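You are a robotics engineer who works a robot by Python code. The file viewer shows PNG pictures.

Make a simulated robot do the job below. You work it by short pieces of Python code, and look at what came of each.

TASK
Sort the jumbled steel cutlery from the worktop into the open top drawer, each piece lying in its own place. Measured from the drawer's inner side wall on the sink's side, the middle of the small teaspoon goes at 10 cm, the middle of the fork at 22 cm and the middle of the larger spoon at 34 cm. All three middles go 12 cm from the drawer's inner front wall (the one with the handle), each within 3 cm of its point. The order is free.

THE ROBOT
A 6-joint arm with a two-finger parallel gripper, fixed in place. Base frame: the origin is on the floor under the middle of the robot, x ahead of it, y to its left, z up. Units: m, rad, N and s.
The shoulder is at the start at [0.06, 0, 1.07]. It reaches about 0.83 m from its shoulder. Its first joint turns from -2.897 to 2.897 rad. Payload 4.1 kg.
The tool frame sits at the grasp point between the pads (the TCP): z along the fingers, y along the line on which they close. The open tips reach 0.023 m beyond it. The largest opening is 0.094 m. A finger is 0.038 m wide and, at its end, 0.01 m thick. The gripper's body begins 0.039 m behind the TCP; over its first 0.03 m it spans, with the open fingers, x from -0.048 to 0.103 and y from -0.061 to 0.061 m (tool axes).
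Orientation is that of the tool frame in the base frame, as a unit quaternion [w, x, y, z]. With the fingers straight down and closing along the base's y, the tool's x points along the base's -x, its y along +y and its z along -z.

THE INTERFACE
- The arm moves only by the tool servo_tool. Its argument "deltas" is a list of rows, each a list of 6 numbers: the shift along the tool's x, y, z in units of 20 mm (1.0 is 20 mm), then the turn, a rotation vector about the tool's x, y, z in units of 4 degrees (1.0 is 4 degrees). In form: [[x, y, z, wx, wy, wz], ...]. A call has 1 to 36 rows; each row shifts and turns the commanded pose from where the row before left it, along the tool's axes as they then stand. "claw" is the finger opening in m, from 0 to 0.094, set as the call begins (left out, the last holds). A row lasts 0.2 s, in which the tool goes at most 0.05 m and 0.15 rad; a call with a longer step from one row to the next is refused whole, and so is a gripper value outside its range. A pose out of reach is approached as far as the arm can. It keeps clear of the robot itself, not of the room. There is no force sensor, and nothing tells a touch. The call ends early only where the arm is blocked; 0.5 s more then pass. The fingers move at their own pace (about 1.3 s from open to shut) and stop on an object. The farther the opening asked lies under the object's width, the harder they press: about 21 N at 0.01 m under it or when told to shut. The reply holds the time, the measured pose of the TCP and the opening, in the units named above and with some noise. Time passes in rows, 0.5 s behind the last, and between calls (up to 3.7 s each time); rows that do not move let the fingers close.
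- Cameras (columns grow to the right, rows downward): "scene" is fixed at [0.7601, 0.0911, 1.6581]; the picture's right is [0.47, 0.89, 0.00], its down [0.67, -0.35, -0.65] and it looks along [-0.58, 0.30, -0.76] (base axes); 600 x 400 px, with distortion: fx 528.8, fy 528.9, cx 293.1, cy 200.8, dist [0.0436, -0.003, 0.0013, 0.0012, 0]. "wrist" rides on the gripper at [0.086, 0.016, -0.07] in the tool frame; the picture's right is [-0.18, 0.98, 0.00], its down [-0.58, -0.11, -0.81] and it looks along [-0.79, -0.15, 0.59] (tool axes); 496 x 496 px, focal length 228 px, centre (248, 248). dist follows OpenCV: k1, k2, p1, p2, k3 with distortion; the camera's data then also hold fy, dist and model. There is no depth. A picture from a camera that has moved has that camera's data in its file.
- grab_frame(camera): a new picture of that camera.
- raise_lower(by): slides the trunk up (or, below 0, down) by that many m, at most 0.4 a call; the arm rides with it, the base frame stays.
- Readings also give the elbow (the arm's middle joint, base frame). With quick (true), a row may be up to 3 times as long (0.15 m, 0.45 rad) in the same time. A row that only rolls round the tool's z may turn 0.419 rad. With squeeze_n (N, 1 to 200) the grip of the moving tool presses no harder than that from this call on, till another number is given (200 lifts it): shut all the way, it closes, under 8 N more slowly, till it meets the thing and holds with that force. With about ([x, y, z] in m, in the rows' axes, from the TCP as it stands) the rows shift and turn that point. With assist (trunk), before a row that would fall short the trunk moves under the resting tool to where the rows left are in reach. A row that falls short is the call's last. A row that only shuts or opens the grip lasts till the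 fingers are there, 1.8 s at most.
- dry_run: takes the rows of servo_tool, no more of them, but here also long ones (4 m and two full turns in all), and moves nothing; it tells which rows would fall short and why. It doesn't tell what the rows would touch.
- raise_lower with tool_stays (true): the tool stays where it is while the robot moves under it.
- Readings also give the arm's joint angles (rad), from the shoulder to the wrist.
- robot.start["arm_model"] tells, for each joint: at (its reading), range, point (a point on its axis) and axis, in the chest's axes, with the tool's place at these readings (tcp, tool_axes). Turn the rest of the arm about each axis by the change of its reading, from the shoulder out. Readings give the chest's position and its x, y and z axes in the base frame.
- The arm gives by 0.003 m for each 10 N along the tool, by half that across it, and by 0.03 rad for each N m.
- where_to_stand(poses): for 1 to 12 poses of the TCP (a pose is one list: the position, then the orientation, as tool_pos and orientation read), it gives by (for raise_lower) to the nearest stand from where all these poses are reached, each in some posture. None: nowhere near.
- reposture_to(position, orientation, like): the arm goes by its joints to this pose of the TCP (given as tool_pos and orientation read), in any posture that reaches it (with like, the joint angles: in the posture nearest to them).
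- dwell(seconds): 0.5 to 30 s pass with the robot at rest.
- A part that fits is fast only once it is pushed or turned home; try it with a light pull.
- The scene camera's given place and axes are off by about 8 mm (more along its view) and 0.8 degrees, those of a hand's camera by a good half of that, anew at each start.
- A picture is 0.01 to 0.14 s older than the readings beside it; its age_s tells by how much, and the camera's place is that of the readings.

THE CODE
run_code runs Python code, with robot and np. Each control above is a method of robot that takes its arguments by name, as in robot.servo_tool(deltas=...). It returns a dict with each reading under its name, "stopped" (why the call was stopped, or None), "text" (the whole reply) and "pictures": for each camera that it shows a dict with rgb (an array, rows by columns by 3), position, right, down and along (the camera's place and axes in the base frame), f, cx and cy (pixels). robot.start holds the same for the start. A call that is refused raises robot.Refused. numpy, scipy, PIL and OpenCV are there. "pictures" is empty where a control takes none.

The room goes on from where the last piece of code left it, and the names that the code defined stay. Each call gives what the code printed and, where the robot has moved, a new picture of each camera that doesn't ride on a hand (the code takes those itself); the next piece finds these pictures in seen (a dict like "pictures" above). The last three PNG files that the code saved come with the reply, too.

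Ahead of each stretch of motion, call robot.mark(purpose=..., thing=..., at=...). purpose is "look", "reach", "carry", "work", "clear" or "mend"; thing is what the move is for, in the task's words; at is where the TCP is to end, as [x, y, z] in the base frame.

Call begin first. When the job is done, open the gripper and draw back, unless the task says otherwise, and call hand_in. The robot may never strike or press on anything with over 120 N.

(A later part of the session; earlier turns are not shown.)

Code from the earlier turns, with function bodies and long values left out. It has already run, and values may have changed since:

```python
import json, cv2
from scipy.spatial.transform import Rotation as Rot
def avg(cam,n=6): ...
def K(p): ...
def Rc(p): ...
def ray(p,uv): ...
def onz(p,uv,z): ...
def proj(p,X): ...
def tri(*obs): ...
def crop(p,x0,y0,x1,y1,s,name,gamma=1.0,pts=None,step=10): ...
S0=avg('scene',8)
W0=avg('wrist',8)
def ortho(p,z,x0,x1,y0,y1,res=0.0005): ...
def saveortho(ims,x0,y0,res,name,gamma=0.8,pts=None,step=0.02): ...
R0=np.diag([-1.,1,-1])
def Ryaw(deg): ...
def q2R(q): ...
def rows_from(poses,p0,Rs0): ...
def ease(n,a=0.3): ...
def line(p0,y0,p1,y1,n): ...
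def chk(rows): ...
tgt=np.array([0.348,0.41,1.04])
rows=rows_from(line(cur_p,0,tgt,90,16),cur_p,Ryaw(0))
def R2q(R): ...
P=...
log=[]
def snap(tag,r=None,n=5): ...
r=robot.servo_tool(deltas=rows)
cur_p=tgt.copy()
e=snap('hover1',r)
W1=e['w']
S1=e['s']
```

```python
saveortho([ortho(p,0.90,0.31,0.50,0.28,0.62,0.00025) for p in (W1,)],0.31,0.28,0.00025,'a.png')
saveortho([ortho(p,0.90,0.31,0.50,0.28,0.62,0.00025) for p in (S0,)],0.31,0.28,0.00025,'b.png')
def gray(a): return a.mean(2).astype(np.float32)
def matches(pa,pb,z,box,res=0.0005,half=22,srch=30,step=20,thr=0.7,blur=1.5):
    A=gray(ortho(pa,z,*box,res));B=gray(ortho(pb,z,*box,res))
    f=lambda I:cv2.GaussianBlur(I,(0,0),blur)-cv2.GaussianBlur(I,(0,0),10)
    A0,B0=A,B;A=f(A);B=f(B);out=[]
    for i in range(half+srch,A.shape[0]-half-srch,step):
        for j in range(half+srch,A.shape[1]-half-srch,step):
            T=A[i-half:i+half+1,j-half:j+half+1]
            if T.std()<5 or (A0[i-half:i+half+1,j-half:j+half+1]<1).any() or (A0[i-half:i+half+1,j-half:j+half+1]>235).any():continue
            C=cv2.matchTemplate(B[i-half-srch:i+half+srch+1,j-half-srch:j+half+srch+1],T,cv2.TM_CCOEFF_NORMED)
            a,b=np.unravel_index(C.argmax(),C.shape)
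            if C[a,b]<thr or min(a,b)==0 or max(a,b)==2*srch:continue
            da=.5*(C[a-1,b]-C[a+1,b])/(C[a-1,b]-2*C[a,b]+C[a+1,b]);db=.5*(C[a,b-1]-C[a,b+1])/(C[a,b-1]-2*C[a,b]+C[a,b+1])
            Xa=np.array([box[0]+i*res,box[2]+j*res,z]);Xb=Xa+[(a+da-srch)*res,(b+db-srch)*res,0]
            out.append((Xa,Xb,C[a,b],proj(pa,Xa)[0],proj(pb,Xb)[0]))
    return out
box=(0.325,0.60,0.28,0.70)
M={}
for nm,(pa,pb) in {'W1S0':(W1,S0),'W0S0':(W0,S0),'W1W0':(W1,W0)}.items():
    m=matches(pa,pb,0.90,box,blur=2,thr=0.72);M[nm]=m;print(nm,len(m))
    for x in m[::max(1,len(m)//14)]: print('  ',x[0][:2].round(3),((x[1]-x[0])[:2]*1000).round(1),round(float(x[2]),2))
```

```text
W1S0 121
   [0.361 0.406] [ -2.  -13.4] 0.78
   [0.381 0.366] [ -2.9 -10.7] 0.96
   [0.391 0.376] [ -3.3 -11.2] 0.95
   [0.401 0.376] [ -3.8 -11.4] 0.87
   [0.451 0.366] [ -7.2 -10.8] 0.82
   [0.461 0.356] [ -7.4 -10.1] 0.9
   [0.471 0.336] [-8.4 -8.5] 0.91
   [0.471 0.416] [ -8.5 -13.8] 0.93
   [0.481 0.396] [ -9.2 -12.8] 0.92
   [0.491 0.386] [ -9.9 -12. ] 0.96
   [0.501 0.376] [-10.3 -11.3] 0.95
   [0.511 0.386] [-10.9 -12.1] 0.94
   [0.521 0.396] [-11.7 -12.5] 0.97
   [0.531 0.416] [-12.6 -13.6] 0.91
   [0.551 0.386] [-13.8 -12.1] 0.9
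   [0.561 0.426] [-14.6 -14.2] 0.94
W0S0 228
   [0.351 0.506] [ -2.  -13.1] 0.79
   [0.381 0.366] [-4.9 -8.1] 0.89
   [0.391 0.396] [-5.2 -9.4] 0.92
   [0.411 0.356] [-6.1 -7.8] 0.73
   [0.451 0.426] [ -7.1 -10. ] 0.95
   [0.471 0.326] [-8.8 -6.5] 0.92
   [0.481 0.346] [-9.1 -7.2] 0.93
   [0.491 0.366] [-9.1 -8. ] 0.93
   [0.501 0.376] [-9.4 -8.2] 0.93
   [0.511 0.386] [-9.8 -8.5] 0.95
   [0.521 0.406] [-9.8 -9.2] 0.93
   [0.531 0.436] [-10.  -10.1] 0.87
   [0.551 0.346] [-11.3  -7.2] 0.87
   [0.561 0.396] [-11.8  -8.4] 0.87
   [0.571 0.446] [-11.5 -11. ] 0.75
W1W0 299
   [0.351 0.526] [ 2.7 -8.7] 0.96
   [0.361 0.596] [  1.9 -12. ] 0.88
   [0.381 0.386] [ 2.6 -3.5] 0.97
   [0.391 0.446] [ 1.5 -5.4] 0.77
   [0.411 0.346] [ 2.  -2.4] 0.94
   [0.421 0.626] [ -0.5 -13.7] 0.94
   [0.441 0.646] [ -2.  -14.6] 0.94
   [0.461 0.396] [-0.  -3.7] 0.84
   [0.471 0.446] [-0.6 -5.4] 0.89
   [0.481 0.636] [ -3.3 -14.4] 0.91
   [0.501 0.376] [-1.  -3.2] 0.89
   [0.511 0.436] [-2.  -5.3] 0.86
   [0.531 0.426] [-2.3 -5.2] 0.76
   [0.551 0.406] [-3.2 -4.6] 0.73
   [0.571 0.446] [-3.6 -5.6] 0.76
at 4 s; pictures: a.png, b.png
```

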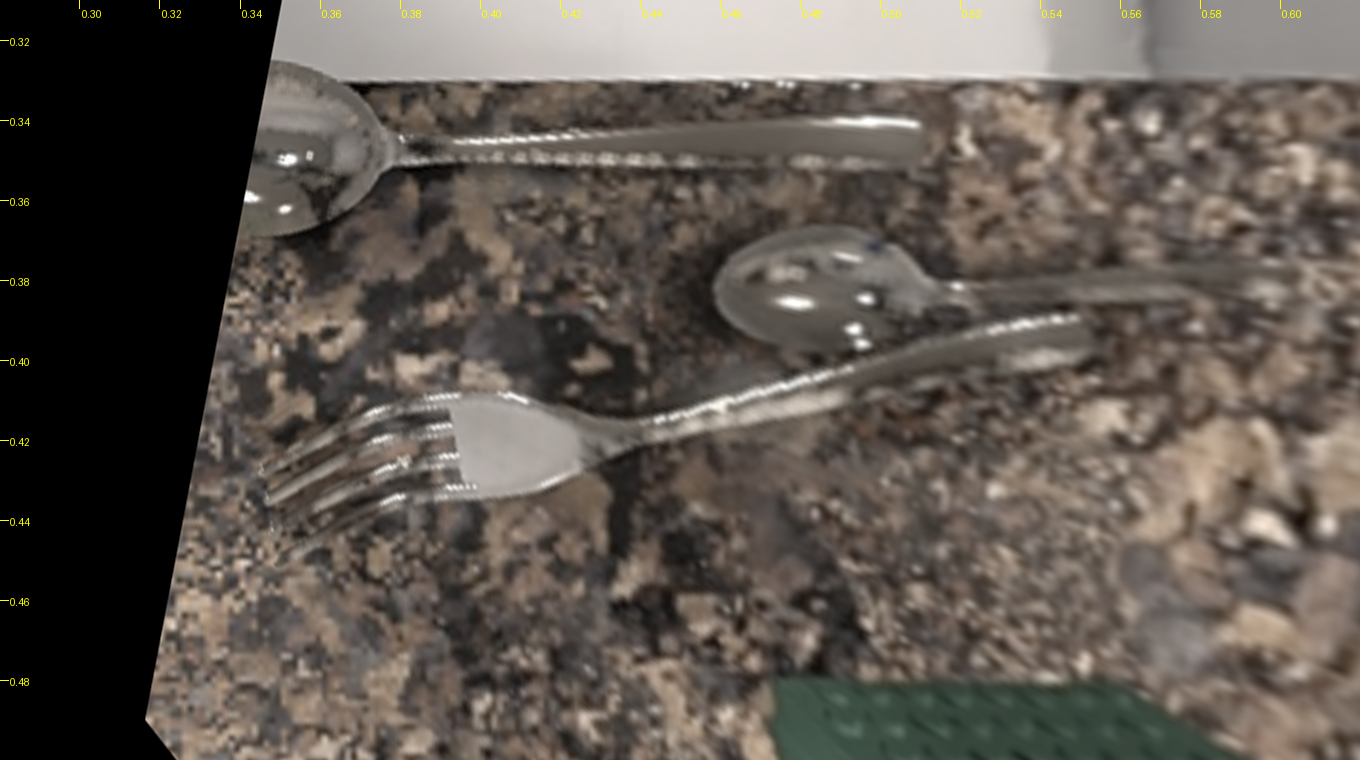

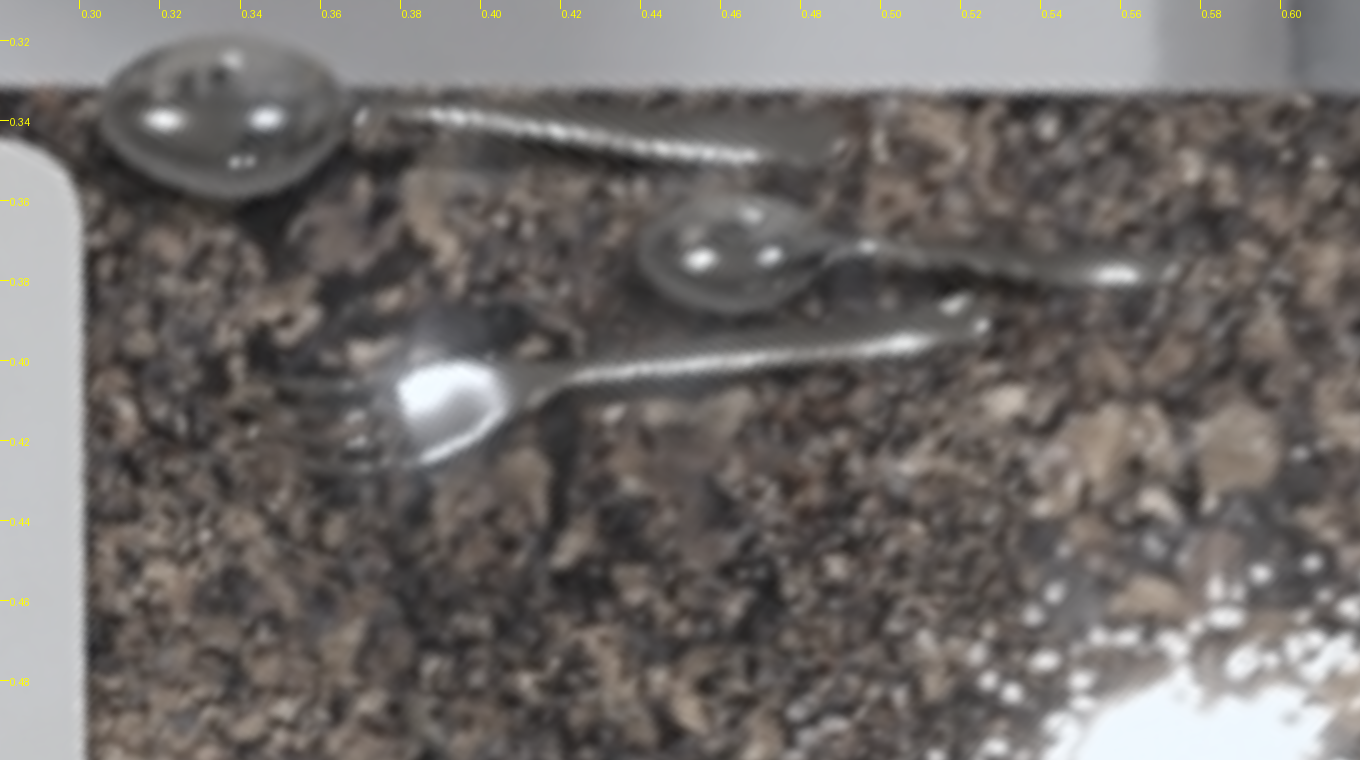

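```python
from scipy.optimize import least_squares
def adjW(p,x,n=None):
    # x: shift (cam axes) 3, rot (cam axes) 3 ; n: per-view pose noise in base axes
    R=Rc(p);q=dict(p);q['position']=p['position']+R.T@x[:3];R2=Rot.from_rotvec(x[3:6]).as_matrix().T@R
    if n is not None:
        q['position']=q['position']+n[:3];R2=R2@Rot.from_rotvec(n[3:]).as_matrix().T
    q['right'],q['down'],q['along']=R2;return q
def rays(p,uv):
    n=cv2.undistortPoints(np.array(uv,float).reshape(-1,1,2),K(p),np.array(p.get('dist',np.zeros(5)),float))[:,0]
    return np.c_[n,np.ones(len(n))]@Rc(p)
def onzs(p,uv,z):
    d=rays(p,uv);return p['position']+d*((z-p['position'][2])/d[:,2])[:,None]
views={'W0':W0,'W1':W1,'S0':S0}
pairs=[(k[:2],k[2:],np.array([x[3] for x in m]),np.array([x[4] for x in m])) for k,m in M.items()]
def fit(extra=None,verbose=True):
    wn=[k for k in views if k[0]=='W']
    def cams(x):
        c={k:adjW(views[k],x[0:6],x[13+6*i:19+6*i]) for i,k in enumerate(wn)}
        c.update({k:adjW(views[k],x[6:12]) for k in views if k[0]=='S'});return c
    def res(x):
        c=cams(x);out=[]
        for a,b,ua,ub in pairs:
            out.append(((onzs(c[a],ua,x[12])-onzs(c[b],ub,x[12]))[:,:2]/0.0007).ravel())
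        out+= [x[0:3]/0.003,x[3:6]/0.005,x[6:9]/[0.005,0.005,0.009],x[9:12]/0.009]
        for i in range(len(wn)): out+=[x[13+6*i:16+6*i]/0.0003,x[16+6*i:19+6*i]/0.001]
        if extra: out.append(extra(x,c))
        return np.concatenate(out)
    x0=np.zeros(13+6*len(wn));x0[12]=0.905
    s=least_squares(res,x0,loss='soft_l1',x_scale=0.001)
    x=s.x;sd=np.sqrt(np.diag(np.linalg.inv(s.jac.T@s.jac)))
    if verbose:
        print('wrist',(x[:6]*1000).round(1),(sd[:6]*1000).round(1));print('scene',(x[6:12]*1000).round(1),(sd[6:12]*1000).round(1));print('z',x[12].round(4),sd[12].round(4),'med res',np.median(np.abs(s.fun)))
        print((x[13:]*1000).round(1))
    return x,cams(x)
X,C=fit()
tcp1=np.array(r['tool_pos']);R1=q2R(r['orientation'])
def fpts(tcp,R,w):
    return np.array([tcp+R@[dx,sy*(w/2+t),0.023] for sy in(1,-1) for dx in(0.019,-0.019) for t in (0,0.01)])
print(proj(W1,fpts(tcp1,R1,0.0942)).round(1));print(proj(C['W1'],fpts(tcp1,R1,0.0942)).round(1))
crop(W1,100,130,420,300,4,'a.png',0.6,pts=proj(C['W1'],fpts(tcp1,R1,0.0942)))
crop(adjW(S1,X[6:12]),300,180,400,270,10,'b.png',0.6,pts=proj(C['S0'],fpts(tcp1,R1,0.0942)))
crop(S0,190,60,310,140,8,'c.png',0.6,pts=proj(C['S0'],fpts(np.array([0.1837,0.3285,1.1817]),R0,0.0942)))
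```

```text
wrist [3.8 2.4 3.5 5.3 0.7 6.1] [0.8 3.3 2.5 0.9 3.7 2.8]
scene [ 2.6 -1.8 10.1 15.1  6.8 -2.2] [3.2 3.  4.9 1.9 3.4 3.7]
z 0.9157 0.0042 med res 0.18121471190195898
[ 0.  -0.  -0.1  0.6  0.1 -0.4 -0.  -0.   0.1 -0.1 -0.4  0.3]
[[346.3 159.5]
 [369.5 155.8]
 [336.1 216.7]
 [354.  214.5]
 [156.2 189.5]
 [138.6 192.3]
 [185.6 235.3]
 [171.2 237.1]]
[[340.  151.8]
 [363.9 147.7]
 [331.3 212.3]
 [349.5 209.9]
 [145.5 184.7]
 [127.5 187.8]
 [177.8 232.7]
 [163.3 234.6]]
at 4 s; pictures: a.png, b.png, c.png
```

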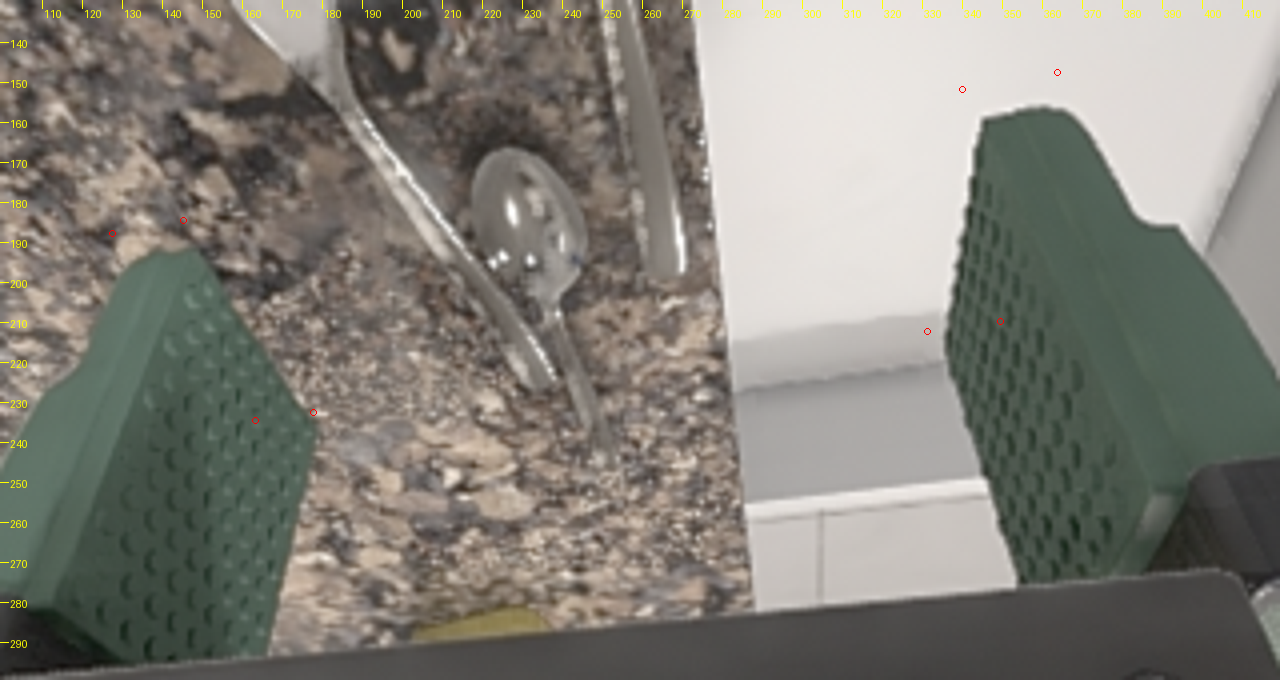

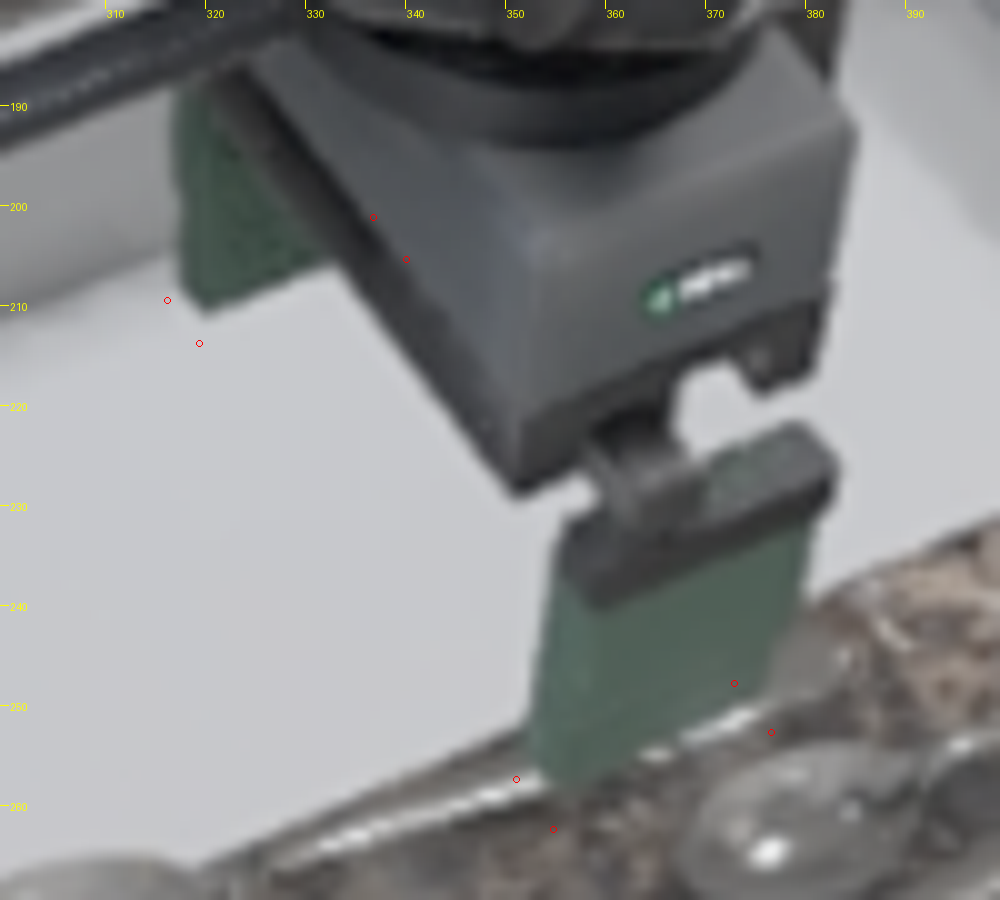

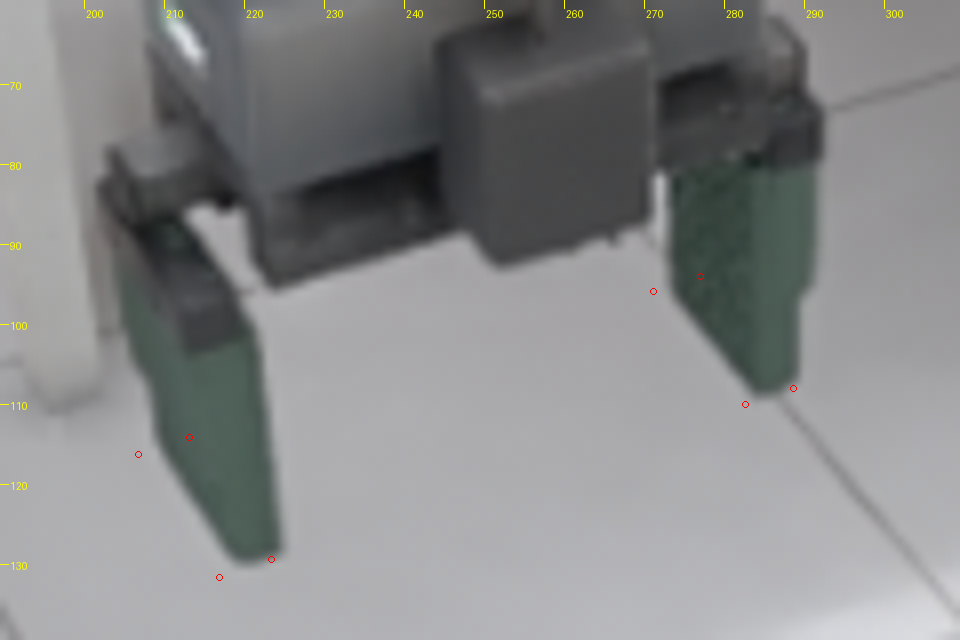

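```python
tcp0=np.array([0.1837,0.3285,1.1817])
def T2(tcp,R,x,y,z=0.023): return tcp+R@np.array([x,y,z])
def extra(x,c,hw=0.0185,dbg=False):
    h=0.0471;o=[]
    wl=adjW(W1,x[:6])
    for (fx,fy),uv in [((hw,h),(344.7,158.7)),((-hw,h),(335.5,218.5)),((hw,-h),(148.5,191.5)),((-hw,-h),(179,236.5))]:
        o.append((proj(wl,T2(tcp1,R1,fx,fy))[0]-uv)/1.0)
    s=c['S0']
    for (fx,fy),uv in [((-hw,-h),(224.5,128.8)),((-hw,-h-.009),(218.5,130.5)),((hw,-h-.009),(209,115.5)),((-hw,h),(283.5,109.5)),((hw,h),(273.3,96.3)),((-hw,h+.009),(289.3,107.5))]:
        o.append((proj(s,T2(tcp0,R0,fx,fy))[0]-uv)/0.7)
    for (fx,fy),uv in [((hw,h),(320,211)),((hw,-h-.009),(356,258.5)),((hw,-h),(352,254.5)),((-hw,-h-.009),(376,249))]:
        o.append((proj(s,T2(tcp1,R1,fx,fy))[0]-uv)/0.7)
    if dbg: print(np.array(o).round(1).tolist())
    return np.concatenate(o)
for hw in (0.018,0.019,0.0185):
    X,C=fit(lambda x,c:extra(x,c,hw));extra(X,C,hw,True)
```

```text
wrist [ 2.5 -0.4  3.9  4.8 -1.5  7.3] [0.4 0.4 0.5 1.3 2.2 1.8]
scene [ 1.6  0.3  2.9 14.   6.7  0.4] [2.2 1.6 1.9 1.8 2.5 2.1]
z 0.911 0.0006 med res 0.1862710668406387
[ 0.  -0.1  0.3  1.1 -0.9 -0.3 -0.2 -0.2 -0.1 -1.2 -0.6  0.2]
[[-1.1, 0.8], [-0.9, -2.8], [0.7, 0.3], [0.5, -0.3], [-0.2, -1.1], [0.1, -0.8], [-0.0, 0.1], [-0.8, -1.2], [-1.7, -1.2], [-1.5, -0.8], [0.6, 1.0], [-1.0, 0.9], [0.1, 0.3], [-0.3, 1.3]]
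wrist [ 2.5 -0.8  3.7  4.8 -2.6  7.8] [0.4 0.4 0.5 1.5 2.3 1.9]
scene [ 1.4  0.7  2.3 14.3  6.8  1.6] [2.2 1.6 1.9 1.8 2.6 2.1]
z 0.9105 0.0006 med res 0.1884751871538058
[ 0.1 -0.1  0.3  1.1 -1.1 -0.4 -0.3 -0.1 -0.1 -1.3 -0.5  0.2]
[[-0.7, -0.2], [-1.0, -0.8], [0.0, -0.2], [1.5, 1.4], [0.3, -0.6], [0.6, -0.2], [-0.3, -0.4], [-0.4, -0.7], [-2.1, -1.8], [-1.0, -0.4], [-0.1, 1.1], [-1.6, 0.9], [-0.5, 0.3], [0.6, 0.5]]
wrist [ 2.5 -0.6  3.8  4.8 -2.   7.5] [0.4 0.4 0.5 1.4 2.2 1.8]
scene [ 1.6  0.5  2.6 14.2  6.7  0.9] [2.2 1.6 1.8 1.8 2.5 2. ]
z 0.9108 0.0006 med res 0.18721098094412866
[ 0.1 -0.1  0.3  1.1 -1.  -0.4 -0.2 -0.1 -0.1 -1.3 -0.5  0.2]
[[-0.9, 0.2], [-0.9, -1.8], [0.4, -0.0], [1.0, 0.5], [0.1, -0.8], [0.3, -0.5], [-0.2, -0.2], [-0.6, -0.9], [-1.9, -1.5], [-1.2, -0.6], [0.3, 1.0], [-1.3, 0.9], [-0.3, 0.3], [0.1, 1.0]]
at 4 s; pictures: none, as the robot has not moved
```

```python
ZT=0.911
cS,cW0,cW1=C['S0'],C['W0'],C['W1']
for z,nm in ((0.913,'a.png'),(0.922,'b.png')):
    saveortho([ortho(p,z,0.32,0.46,0.28,0.60,0.00025) for p in (cW1,cS,cW0)],0.32,0.28,0.00025,nm,step=0.01)
crop(W1,270,0,496,290,4,'c.png',1.0)
```

```text
at 4 s; pictures: a.png, b.png, c.png
```

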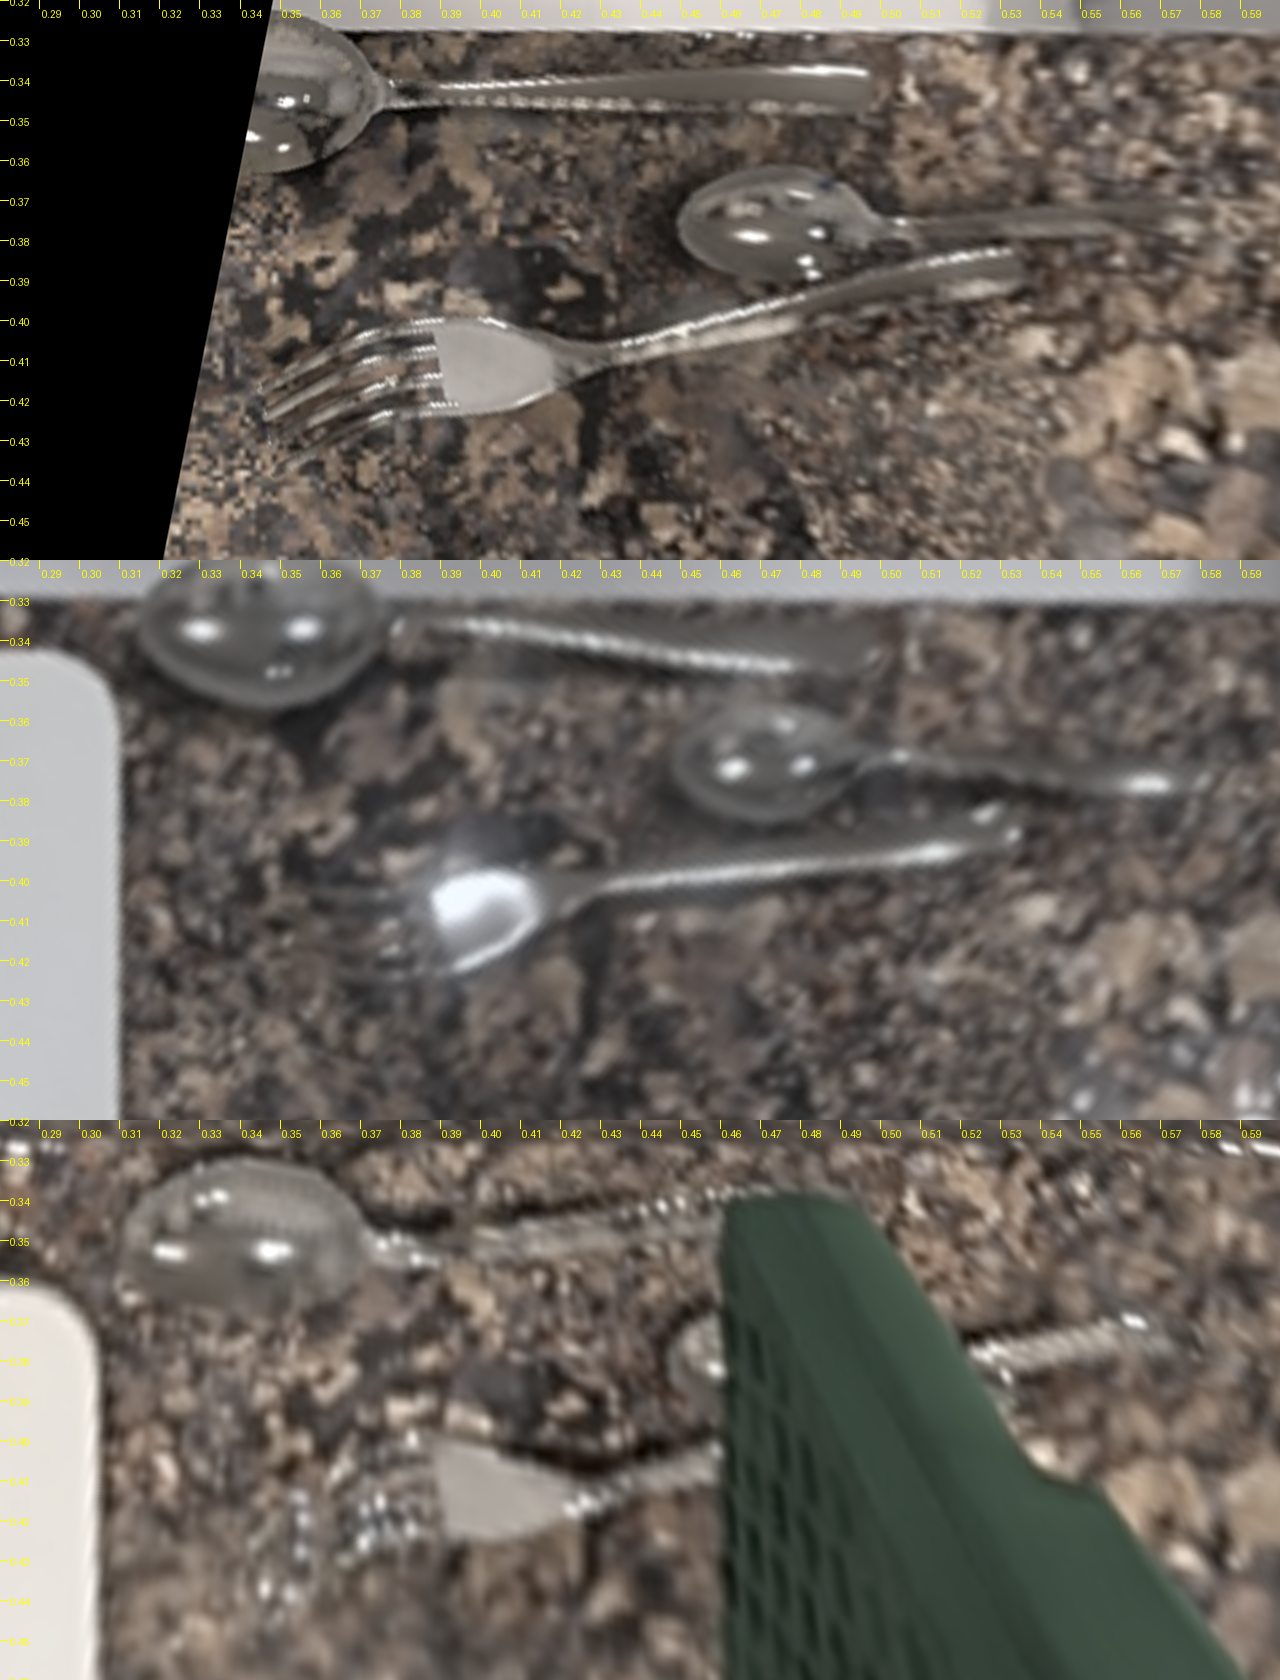

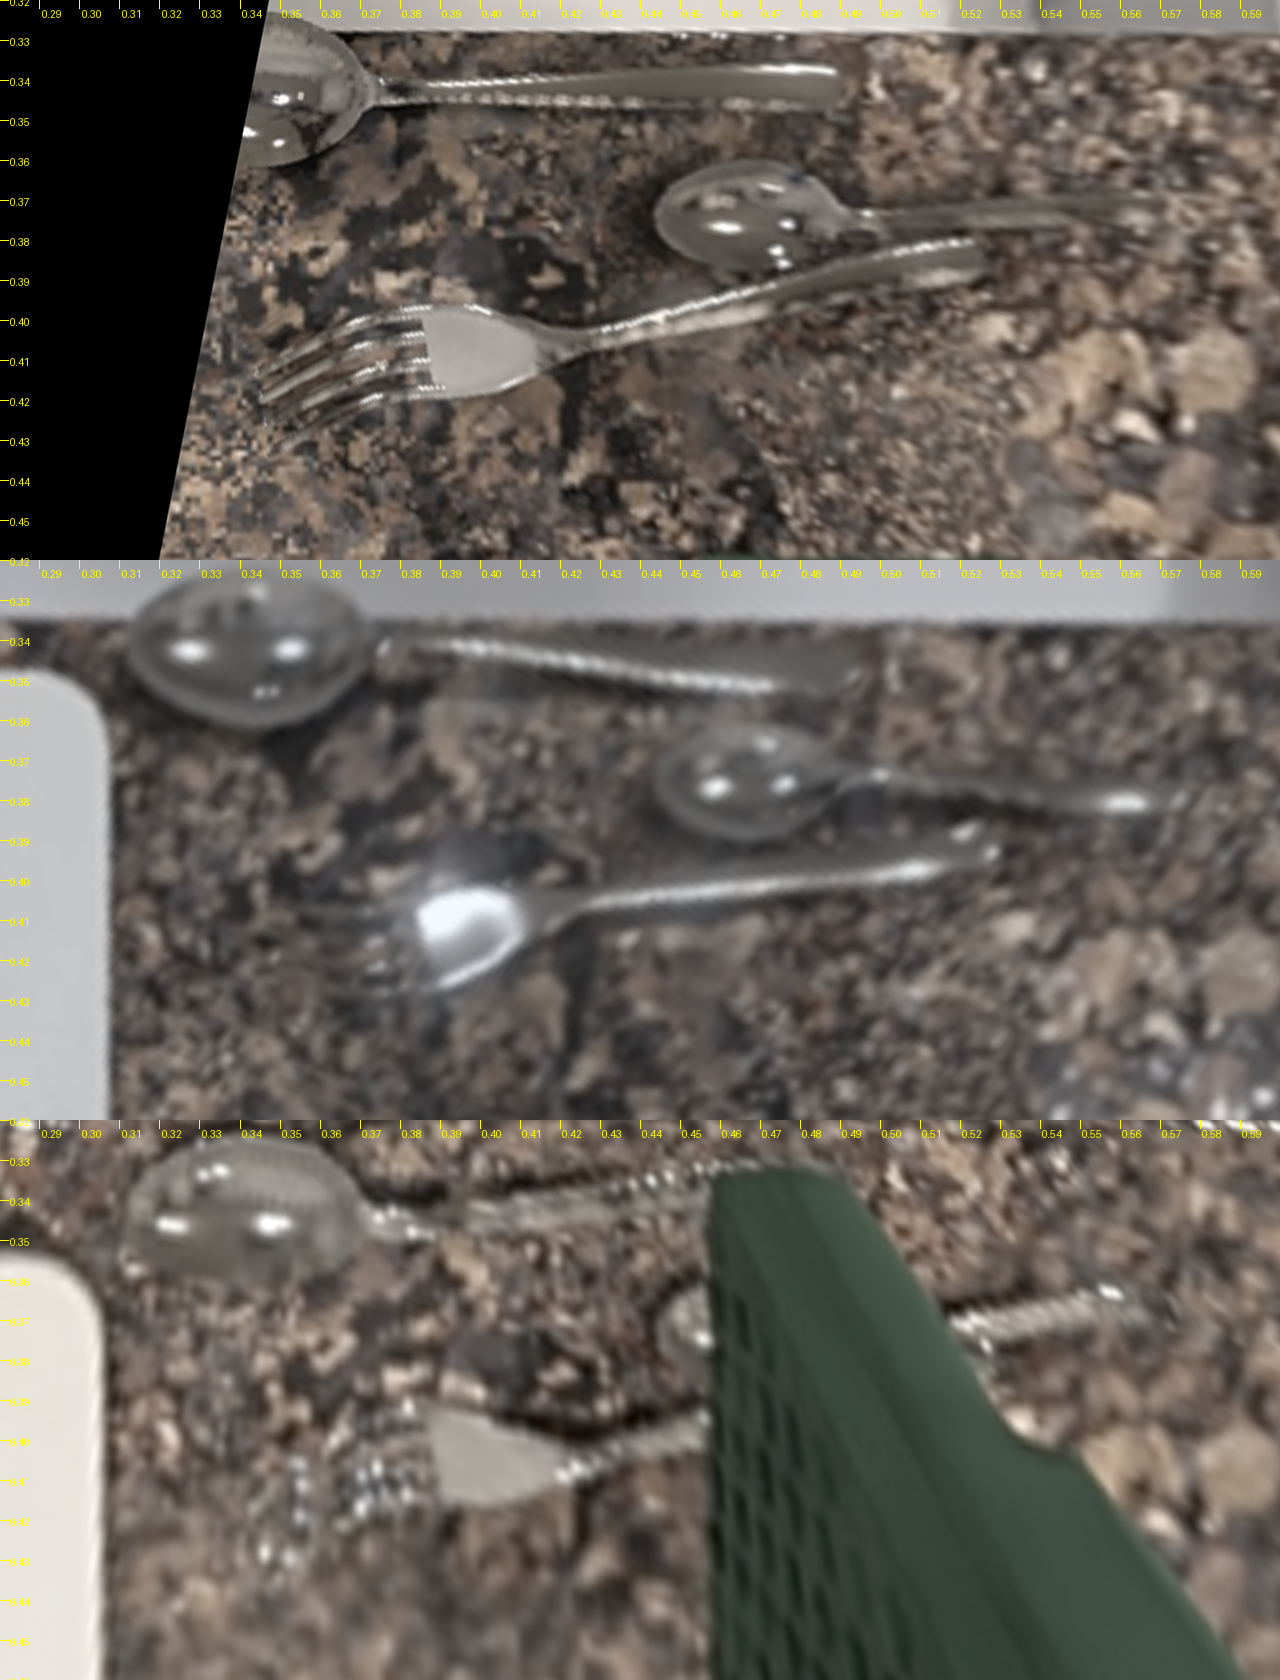

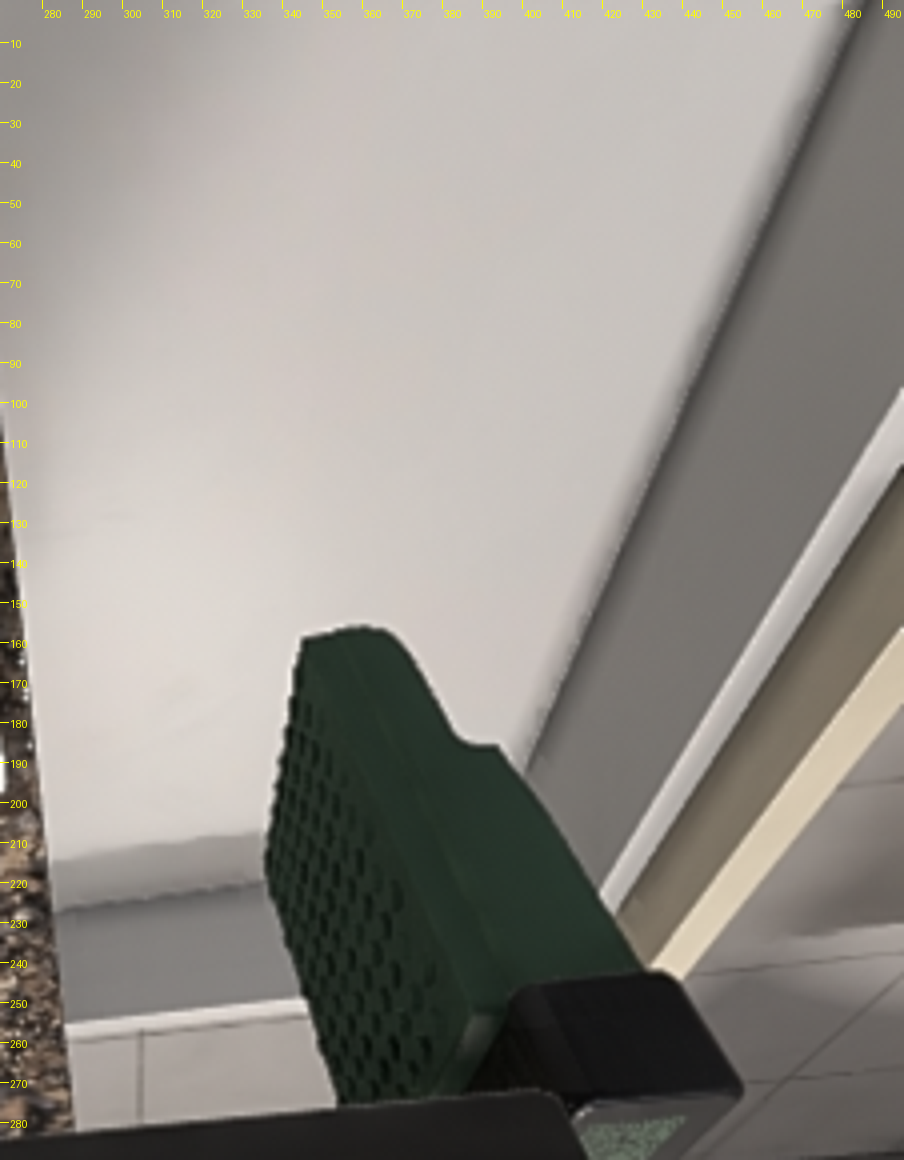

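```python
np.set_printoptions(suppress=True,linewidth=160)
for z in (0.74,0.75,0.76,0.77):
    print('floor',z)
    print('  front wall x: S',onzs(cS,[(233.5,237.8),(393,173.8)],z)[:,:2].round(4).tolist(),' W1',onzs(cW1,[(486,0),(442.5,98),(402,191)],z)[:,:2].round(4).tolist())
    print('  sink wall y: S',onzs(cS,[(393,173.8),(431,215)],z)[:,:2].round(4).tolist(),' W0',onzs(cW0,[(453,122),(494,40)],z)[:,:2].round(4).tolist(),' W1',onzs(cW1,[(284,227),(334,220)],z)[:,:2].round(4).tolist())
for z in (0.82,0.83,0.84,0.85):
    print('top',z)
    print('  front: S',onzs(cS,[(221.5,217.8),(397.5,150.6)],z)[:,:2].round(4).tolist(),' W1',onzs(cW1,[(495,96.5),(419.5,221)],z)[:,:2].round(4).tolist())
    print('  sink: S',onzs(cS,[(397.5,150.6),(453,206)],z)[:,:2].round(4).tolist(),' W1',onzs(cW1,[(286,255.3),(345,249)],z)[:,:2].round(4).tolist())
    print('  other: S',onzs(cS,[(221.5,217.8),(261,288.5)],z)[:,:2].round(4).tolist(),' W0',onzs(cW0,[(239.5,153),(206,2)],z)[:,:2].round(4).tolist())
for z in (0.86,0.87,0.88):
    print('panel',z,onzs(cS,[(197,211),(411.5,131.5)],z)[:,:2].round(4).tolist(),onzs(cW1,[(495,156.5),(432,241)],z)[:,:2].round(4).tolist())
```

```text
floor 0.74
  front wall x: S [[0.0774, 0.3139], [0.0785, 0.735]]  W1 [[0.0784, 0.415], [0.0791, 0.5131], [0.0787, 0.6855]]
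  sink wall y: S [[0.0785, 0.735], [0.226, 0.7348]]  W0 [[0.4149, 0.7361], [0.2794, 0.7348]]  W1 [[0.3224, 0.7481], [0.2061, 0.7468]]
floor 0.75
  front wall x: S [[0.0849, 0.3115], [0.086, 0.728]]  W1 [[0.0853, 0.4126], [0.0859, 0.5079], [0.0855, 0.6756]]
  sink wall y: S [[0.086, 0.728], [0.2318, 0.7278]]  W0 [[0.4087, 0.7284], [0.2758, 0.7271]]  W1 [[0.3226, 0.7366], [0.2095, 0.7353]]
floor 0.76
  front wall x: S [[0.0923, 0.3091], [0.0934, 0.721]]  W1 [[0.0922, 0.4101], [0.0928, 0.5028], [0.0924, 0.6658]]
  sink wall y: S [[0.0934, 0.721], [0.2376, 0.7208]]  W0 [[0.4026, 0.7207], [0.2723, 0.7194]]  W1 [[0.3229, 0.7251], [0.2128, 0.7238]]
floor 0.77
  front wall x: S [[0.0998, 0.3067], [0.1009, 0.7139]]  W1 [[0.099, 0.4077], [0.0996, 0.4977], [0.0992, 0.656]]
  sink wall y: S [[0.1009, 0.7139], [0.2435, 0.7138]]  W0 [[0.3964, 0.713], [0.2688, 0.7117]]  W1 [[0.3231, 0.7135], [0.2162, 0.7123]]
top 0.82
  front: S [[0.0781, 0.2937], [0.081, 0.7316]]  W1 [[0.0763, 0.4819], [0.0778, 0.6892]]
  sink: S [[0.081, 0.7316], [0.2742, 0.7346]]  W1 [[0.3262, 0.7519], [0.2004, 0.7535]]
  other: S [[0.0781, 0.2937], [0.2684, 0.292]]  W0 [[0.3498, 0.2818], [0.1384, 0.2854]]
top 0.83
  front: S [[0.0862, 0.2913], [0.0891, 0.724]]  W1 [[0.0852, 0.4765], [0.0866, 0.6766]]
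  sink: S [[0.0891, 0.724], [0.28, 0.7269]]  W1 [[0.3264, 0.737], [0.2049, 0.7385]]
  other: S [[0.0862, 0.2913], [0.2743, 0.2896]]  W0 [[0.344, 0.2833], [0.1376, 0.2868]]
top 0.84
  front: S [[0.0944, 0.2889], [0.0973, 0.7163]]  W1 [[0.094, 0.471], [0.0953, 0.6639]]
  sink: S [[0.0973, 0.7163], [0.2858, 0.7192]]  W1 [[0.3265, 0.7222], [0.2094, 0.7236]]
  other: S [[0.0944, 0.2889], [0.2802, 0.2872]]  W0 [[0.3382, 0.2848], [0.1367, 0.2882]]
top 0.85
  front: S [[0.1025, 0.2865], [0.1054, 0.7087]]  W1 [[0.1029, 0.4655], [0.1041, 0.6512]]
  sink: S [[0.1054, 0.7087], [0.2916, 0.7115]]  W1 [[0.3267, 0.7073], [0.214, 0.7087]]
  other: S [[0.1025, 0.2865], [0.2861, 0.2848]]  W0 [[0.3324, 0.2863], [0.1358, 0.2896]]
panel 0.86 [[0.0719, 0.2482], [0.0762, 0.7662]] [[0.0693, 0.5332], [0.0702, 0.6997]]
panel 0.87 [[0.0806, 0.2463], [0.0848, 0.7578]] [[0.0798, 0.5248], [0.0807, 0.6846]]
panel 0.88 [[0.0892, 0.2443], [0.0934, 0.7493]] [[0.0904, 0.5164], [0.0912, 0.6694]]
at 4 s; pictures: none, as the robot has not moved
```

```python
XF,YS,ZF=0.099,0.714,0.768
def go(poses,claw=None,**kw):
    global cur_p,cur_R
    rows=rows_from(poses,cur_p,cur_R);chk(rows)
    a=dict(deltas=rows,**kw)
    if claw is not None:a['claw']=claw
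    r=robot.servo_tool(**a);cur_p=np.array(poses[-1][0],float);cur_R=poses[-1][1]
    print(r['text']);print('stopped',r['stopped'],'err mm',((np.array(r['tool_pos'])-cur_p)*1000).round(1),'rot err deg',np.degrees(Rot.from_matrix(q2R(r['orientation'])@cur_R.T).as_rotvec()).round(2))
    return r
cur_R=Ryaw(90)
g1=np.array([0.3435,0.404,0.9385])
robot.mark(purpose='reach',thing='larger spoon',at=g1.tolist())
r=go(line(cur_p,90,g1,90.3,10),claw=0.03)
e=snap('g1',r);W2=e['w'];cW2=adjW(W2,X[:6])
crop(W2,80,0,420,300,4,'a.png',0.8,step=20)
crop(e['s'],270,190,450,330,7,'b.png',0.6)
```

```text
rows 10 max step 0.013554040218567072 max turn 0.0006972988630682747
t: 6.0
tool_pos: [0.3442, 0.4024, 0.9373]
orientation: [0.001, 0.71, -0.704, -0.001]
width: 0.0297
joint angles: [-0.955, 0.621, 0.0, 1.646, 0.003, 0.876, -0.625]
elbow: [0.1828, 0.1716, 1.3022]
joints allow a turn about the tool's z of: [3.491, -2.269]
trunk travel left (down, up): [-0.5, 0.09]
chest position: [0.0011, 0.0006, 1.0703]
chest axes: [[1.0, 0.0, 0.0], [0.0, 1.0, -0.0002], [0.0, 0.0002, 1.0]]
stopped None err mm [ 0.7 -1.6 -1.2] rot err deg [-0.    0.16  0.19]
at 6 s; pictures: scene, a.png, b.png
```

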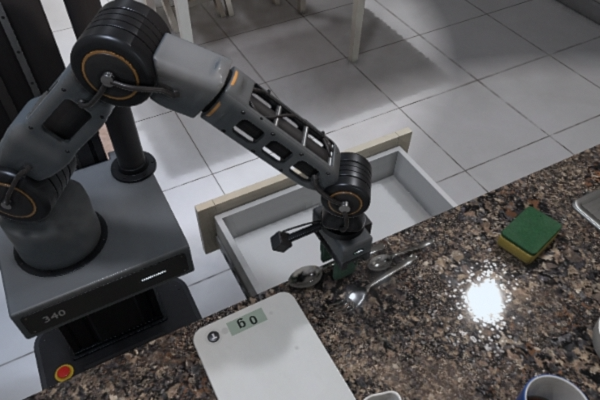

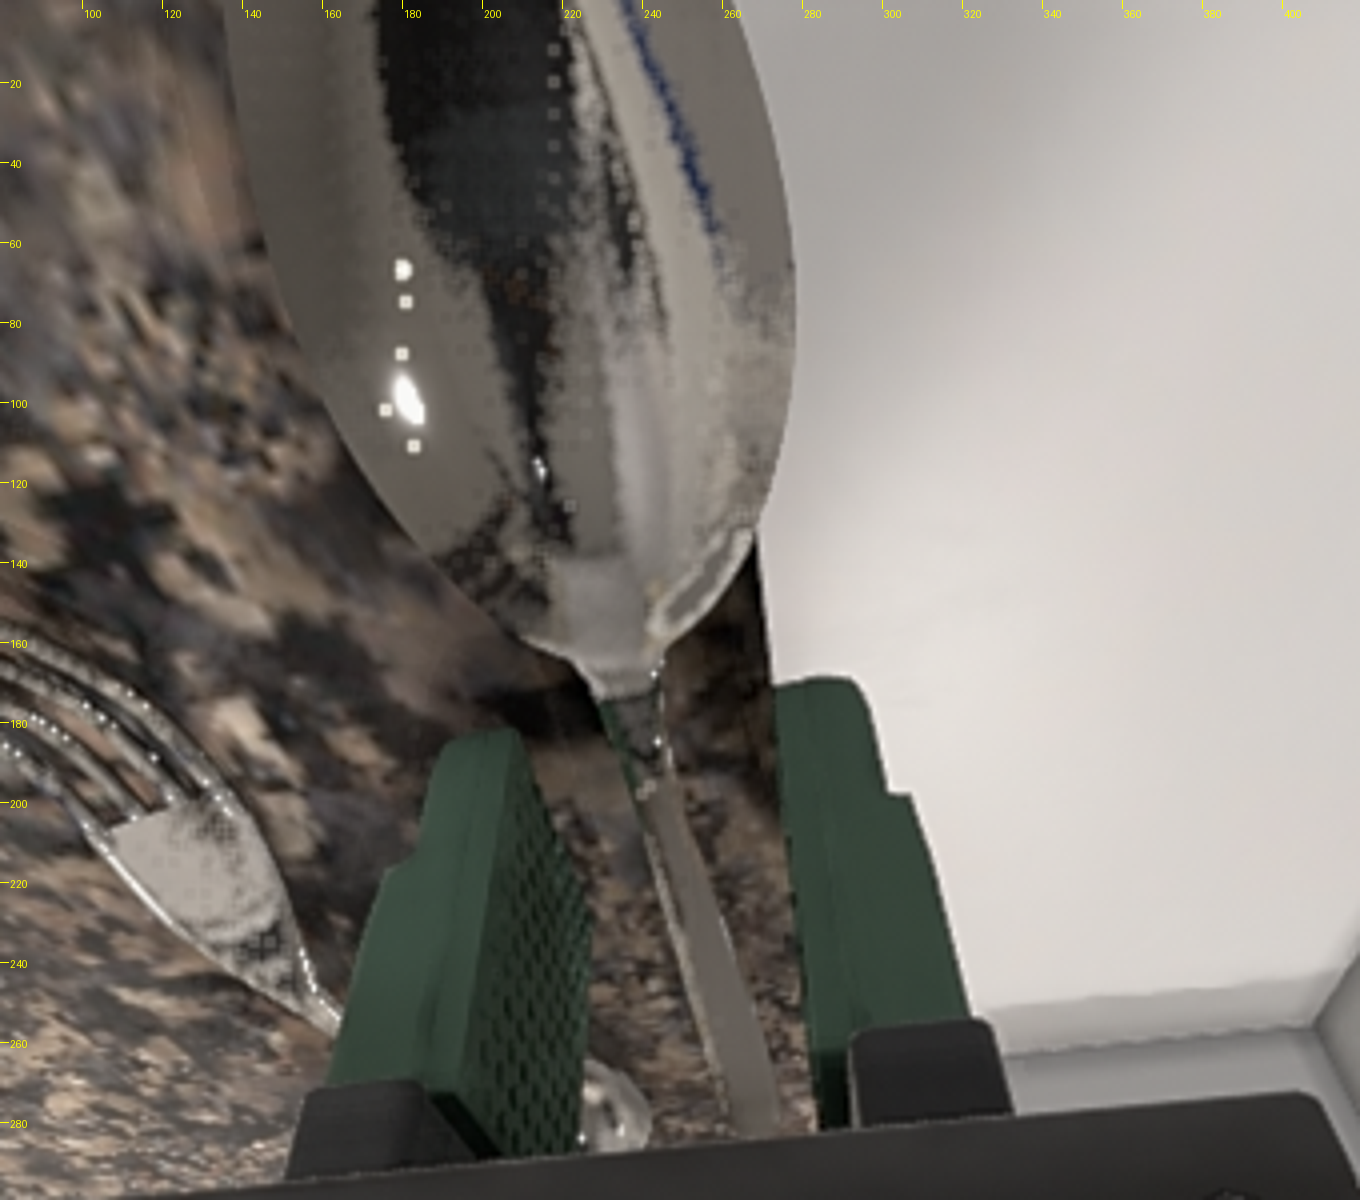

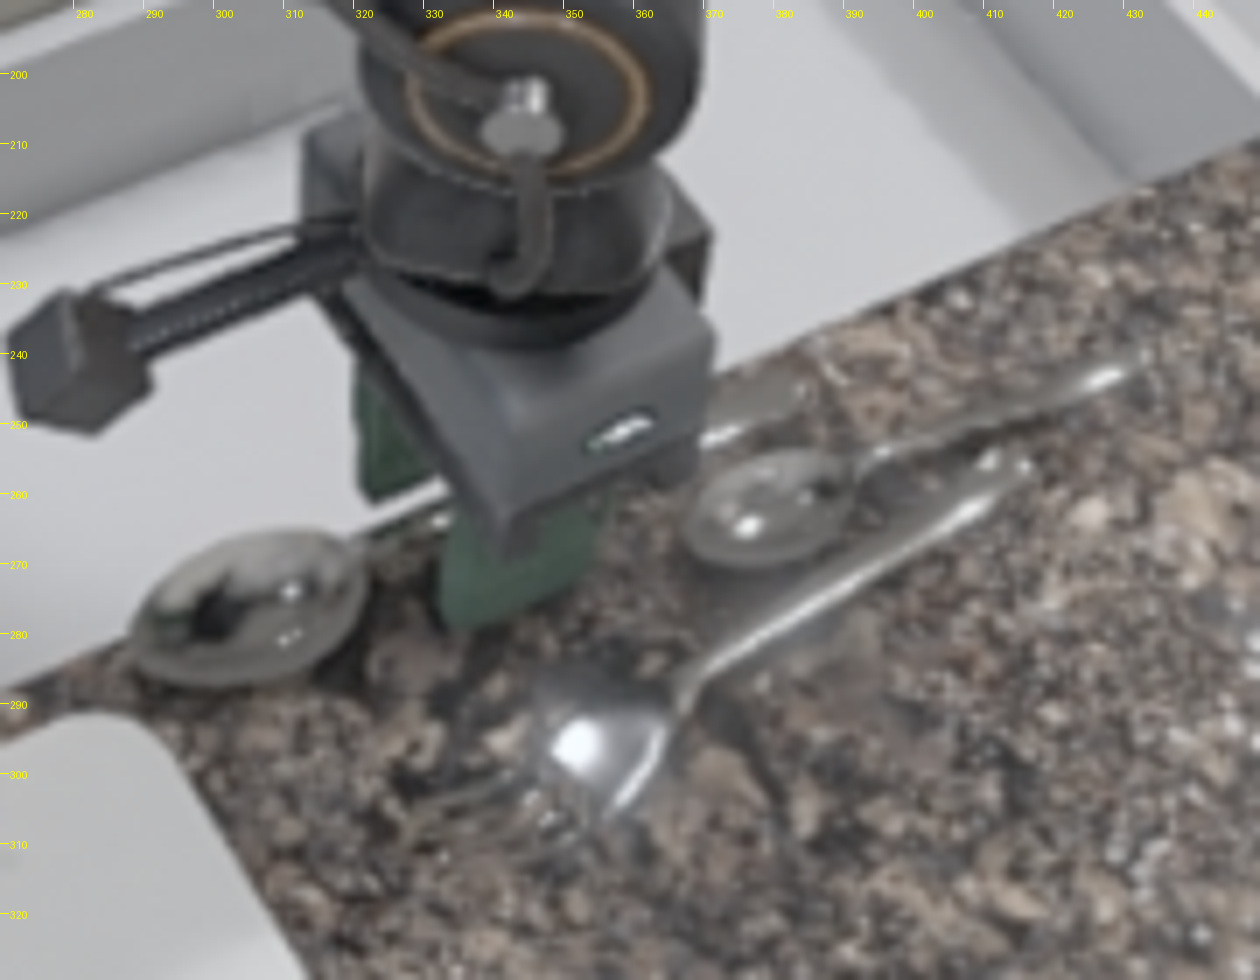

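```python
views['W2']=W2
def addpairs(a,b,ca,cb,box,**kw):
    m=matches(ca,cb,ZT,box,**kw)
    m=[x for x in m if np.linalg.norm(x[1]-x[0])<0.004]
    print(a,b,len(m),np.median([x[1]-x[0] for x in m],0).round(4) if m else None)
    if m:pairs.append((a,b,np.array([x[3] for x in m]),np.array([x[4] for x in m])))
addpairs('W2','W1',cW2,cW1,(0.34,0.50,0.32,0.46),res=0.0003,half=20,srch=14,step=18,thr=0.85,blur=2.5)
X,C=fit(extra)
print('corner', onzs(C['W2'],[(408,256)],0.768), tri((C['W2'],(408,256)),(C['S0'],(393,173.8))))
robot.mark(purpose='reach',thing='larger spoon',at=cur_p.tolist())
r=robot.servo_tool(deltas=[[0,0,0,0,0,0]],claw=0.0);print(r['text'])
e=snap('g1c',r);W3=e['w']
crop(W3,80,0,420,300,4,'a.png',0.8,step=20)
```

```text
W2 W1 55 [0.0027 0.0018 0.    ]
wrist [ 2.2 -0.5  3.5  4.7 -1.7  7.2] [0.4 0.4 0.6 1.3 2.2 1.8]
scene [ 1.7  0.8  1.8 14.3  6.2  1.1] [2.2 1.6 2.  1.8 2.6 2. ]
z 0.9102 0.0007 med res 0.17647912426794438
[-0.1 -0.1  0.1  0.9 -0.6 -0.5 -0.6 -0.2 -0.5 -1.6 -0.1  0.1  0.5  0.3  1.9  0.3 -0.6  0.1]
corner [[0.09770671 0.71828372 0.768     ]] (array([0.10123774, 0.71277206, 0.77114697]), [0.00036987778743598193, 0.0003698777874360747])
t: 7.2
tool_pos: [0.3434, 0.4023, 0.9377]
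orientation: [0.001, 0.71, -0.704, -0.001]
width: 0.0068
joint angles: [-0.955, 0.621, 0.0, 1.644, 0.003, 0.878, -0.625]
elbow: [0.1828, 0.1716, 1.3022]
joints allow a turn about the tool's z of: [3.491, -2.269]
trunk travel left (down, up): [-0.5, 0.09]
chest position: [0.0011, 0.0006, 1.0703]
chest axes: [[1.0, 0.0, 0.0], [0.0, 1.0, -0.0002], [0.0, 0.0002, 1.0]]
at 7 s; pictures: scene, a.png
```

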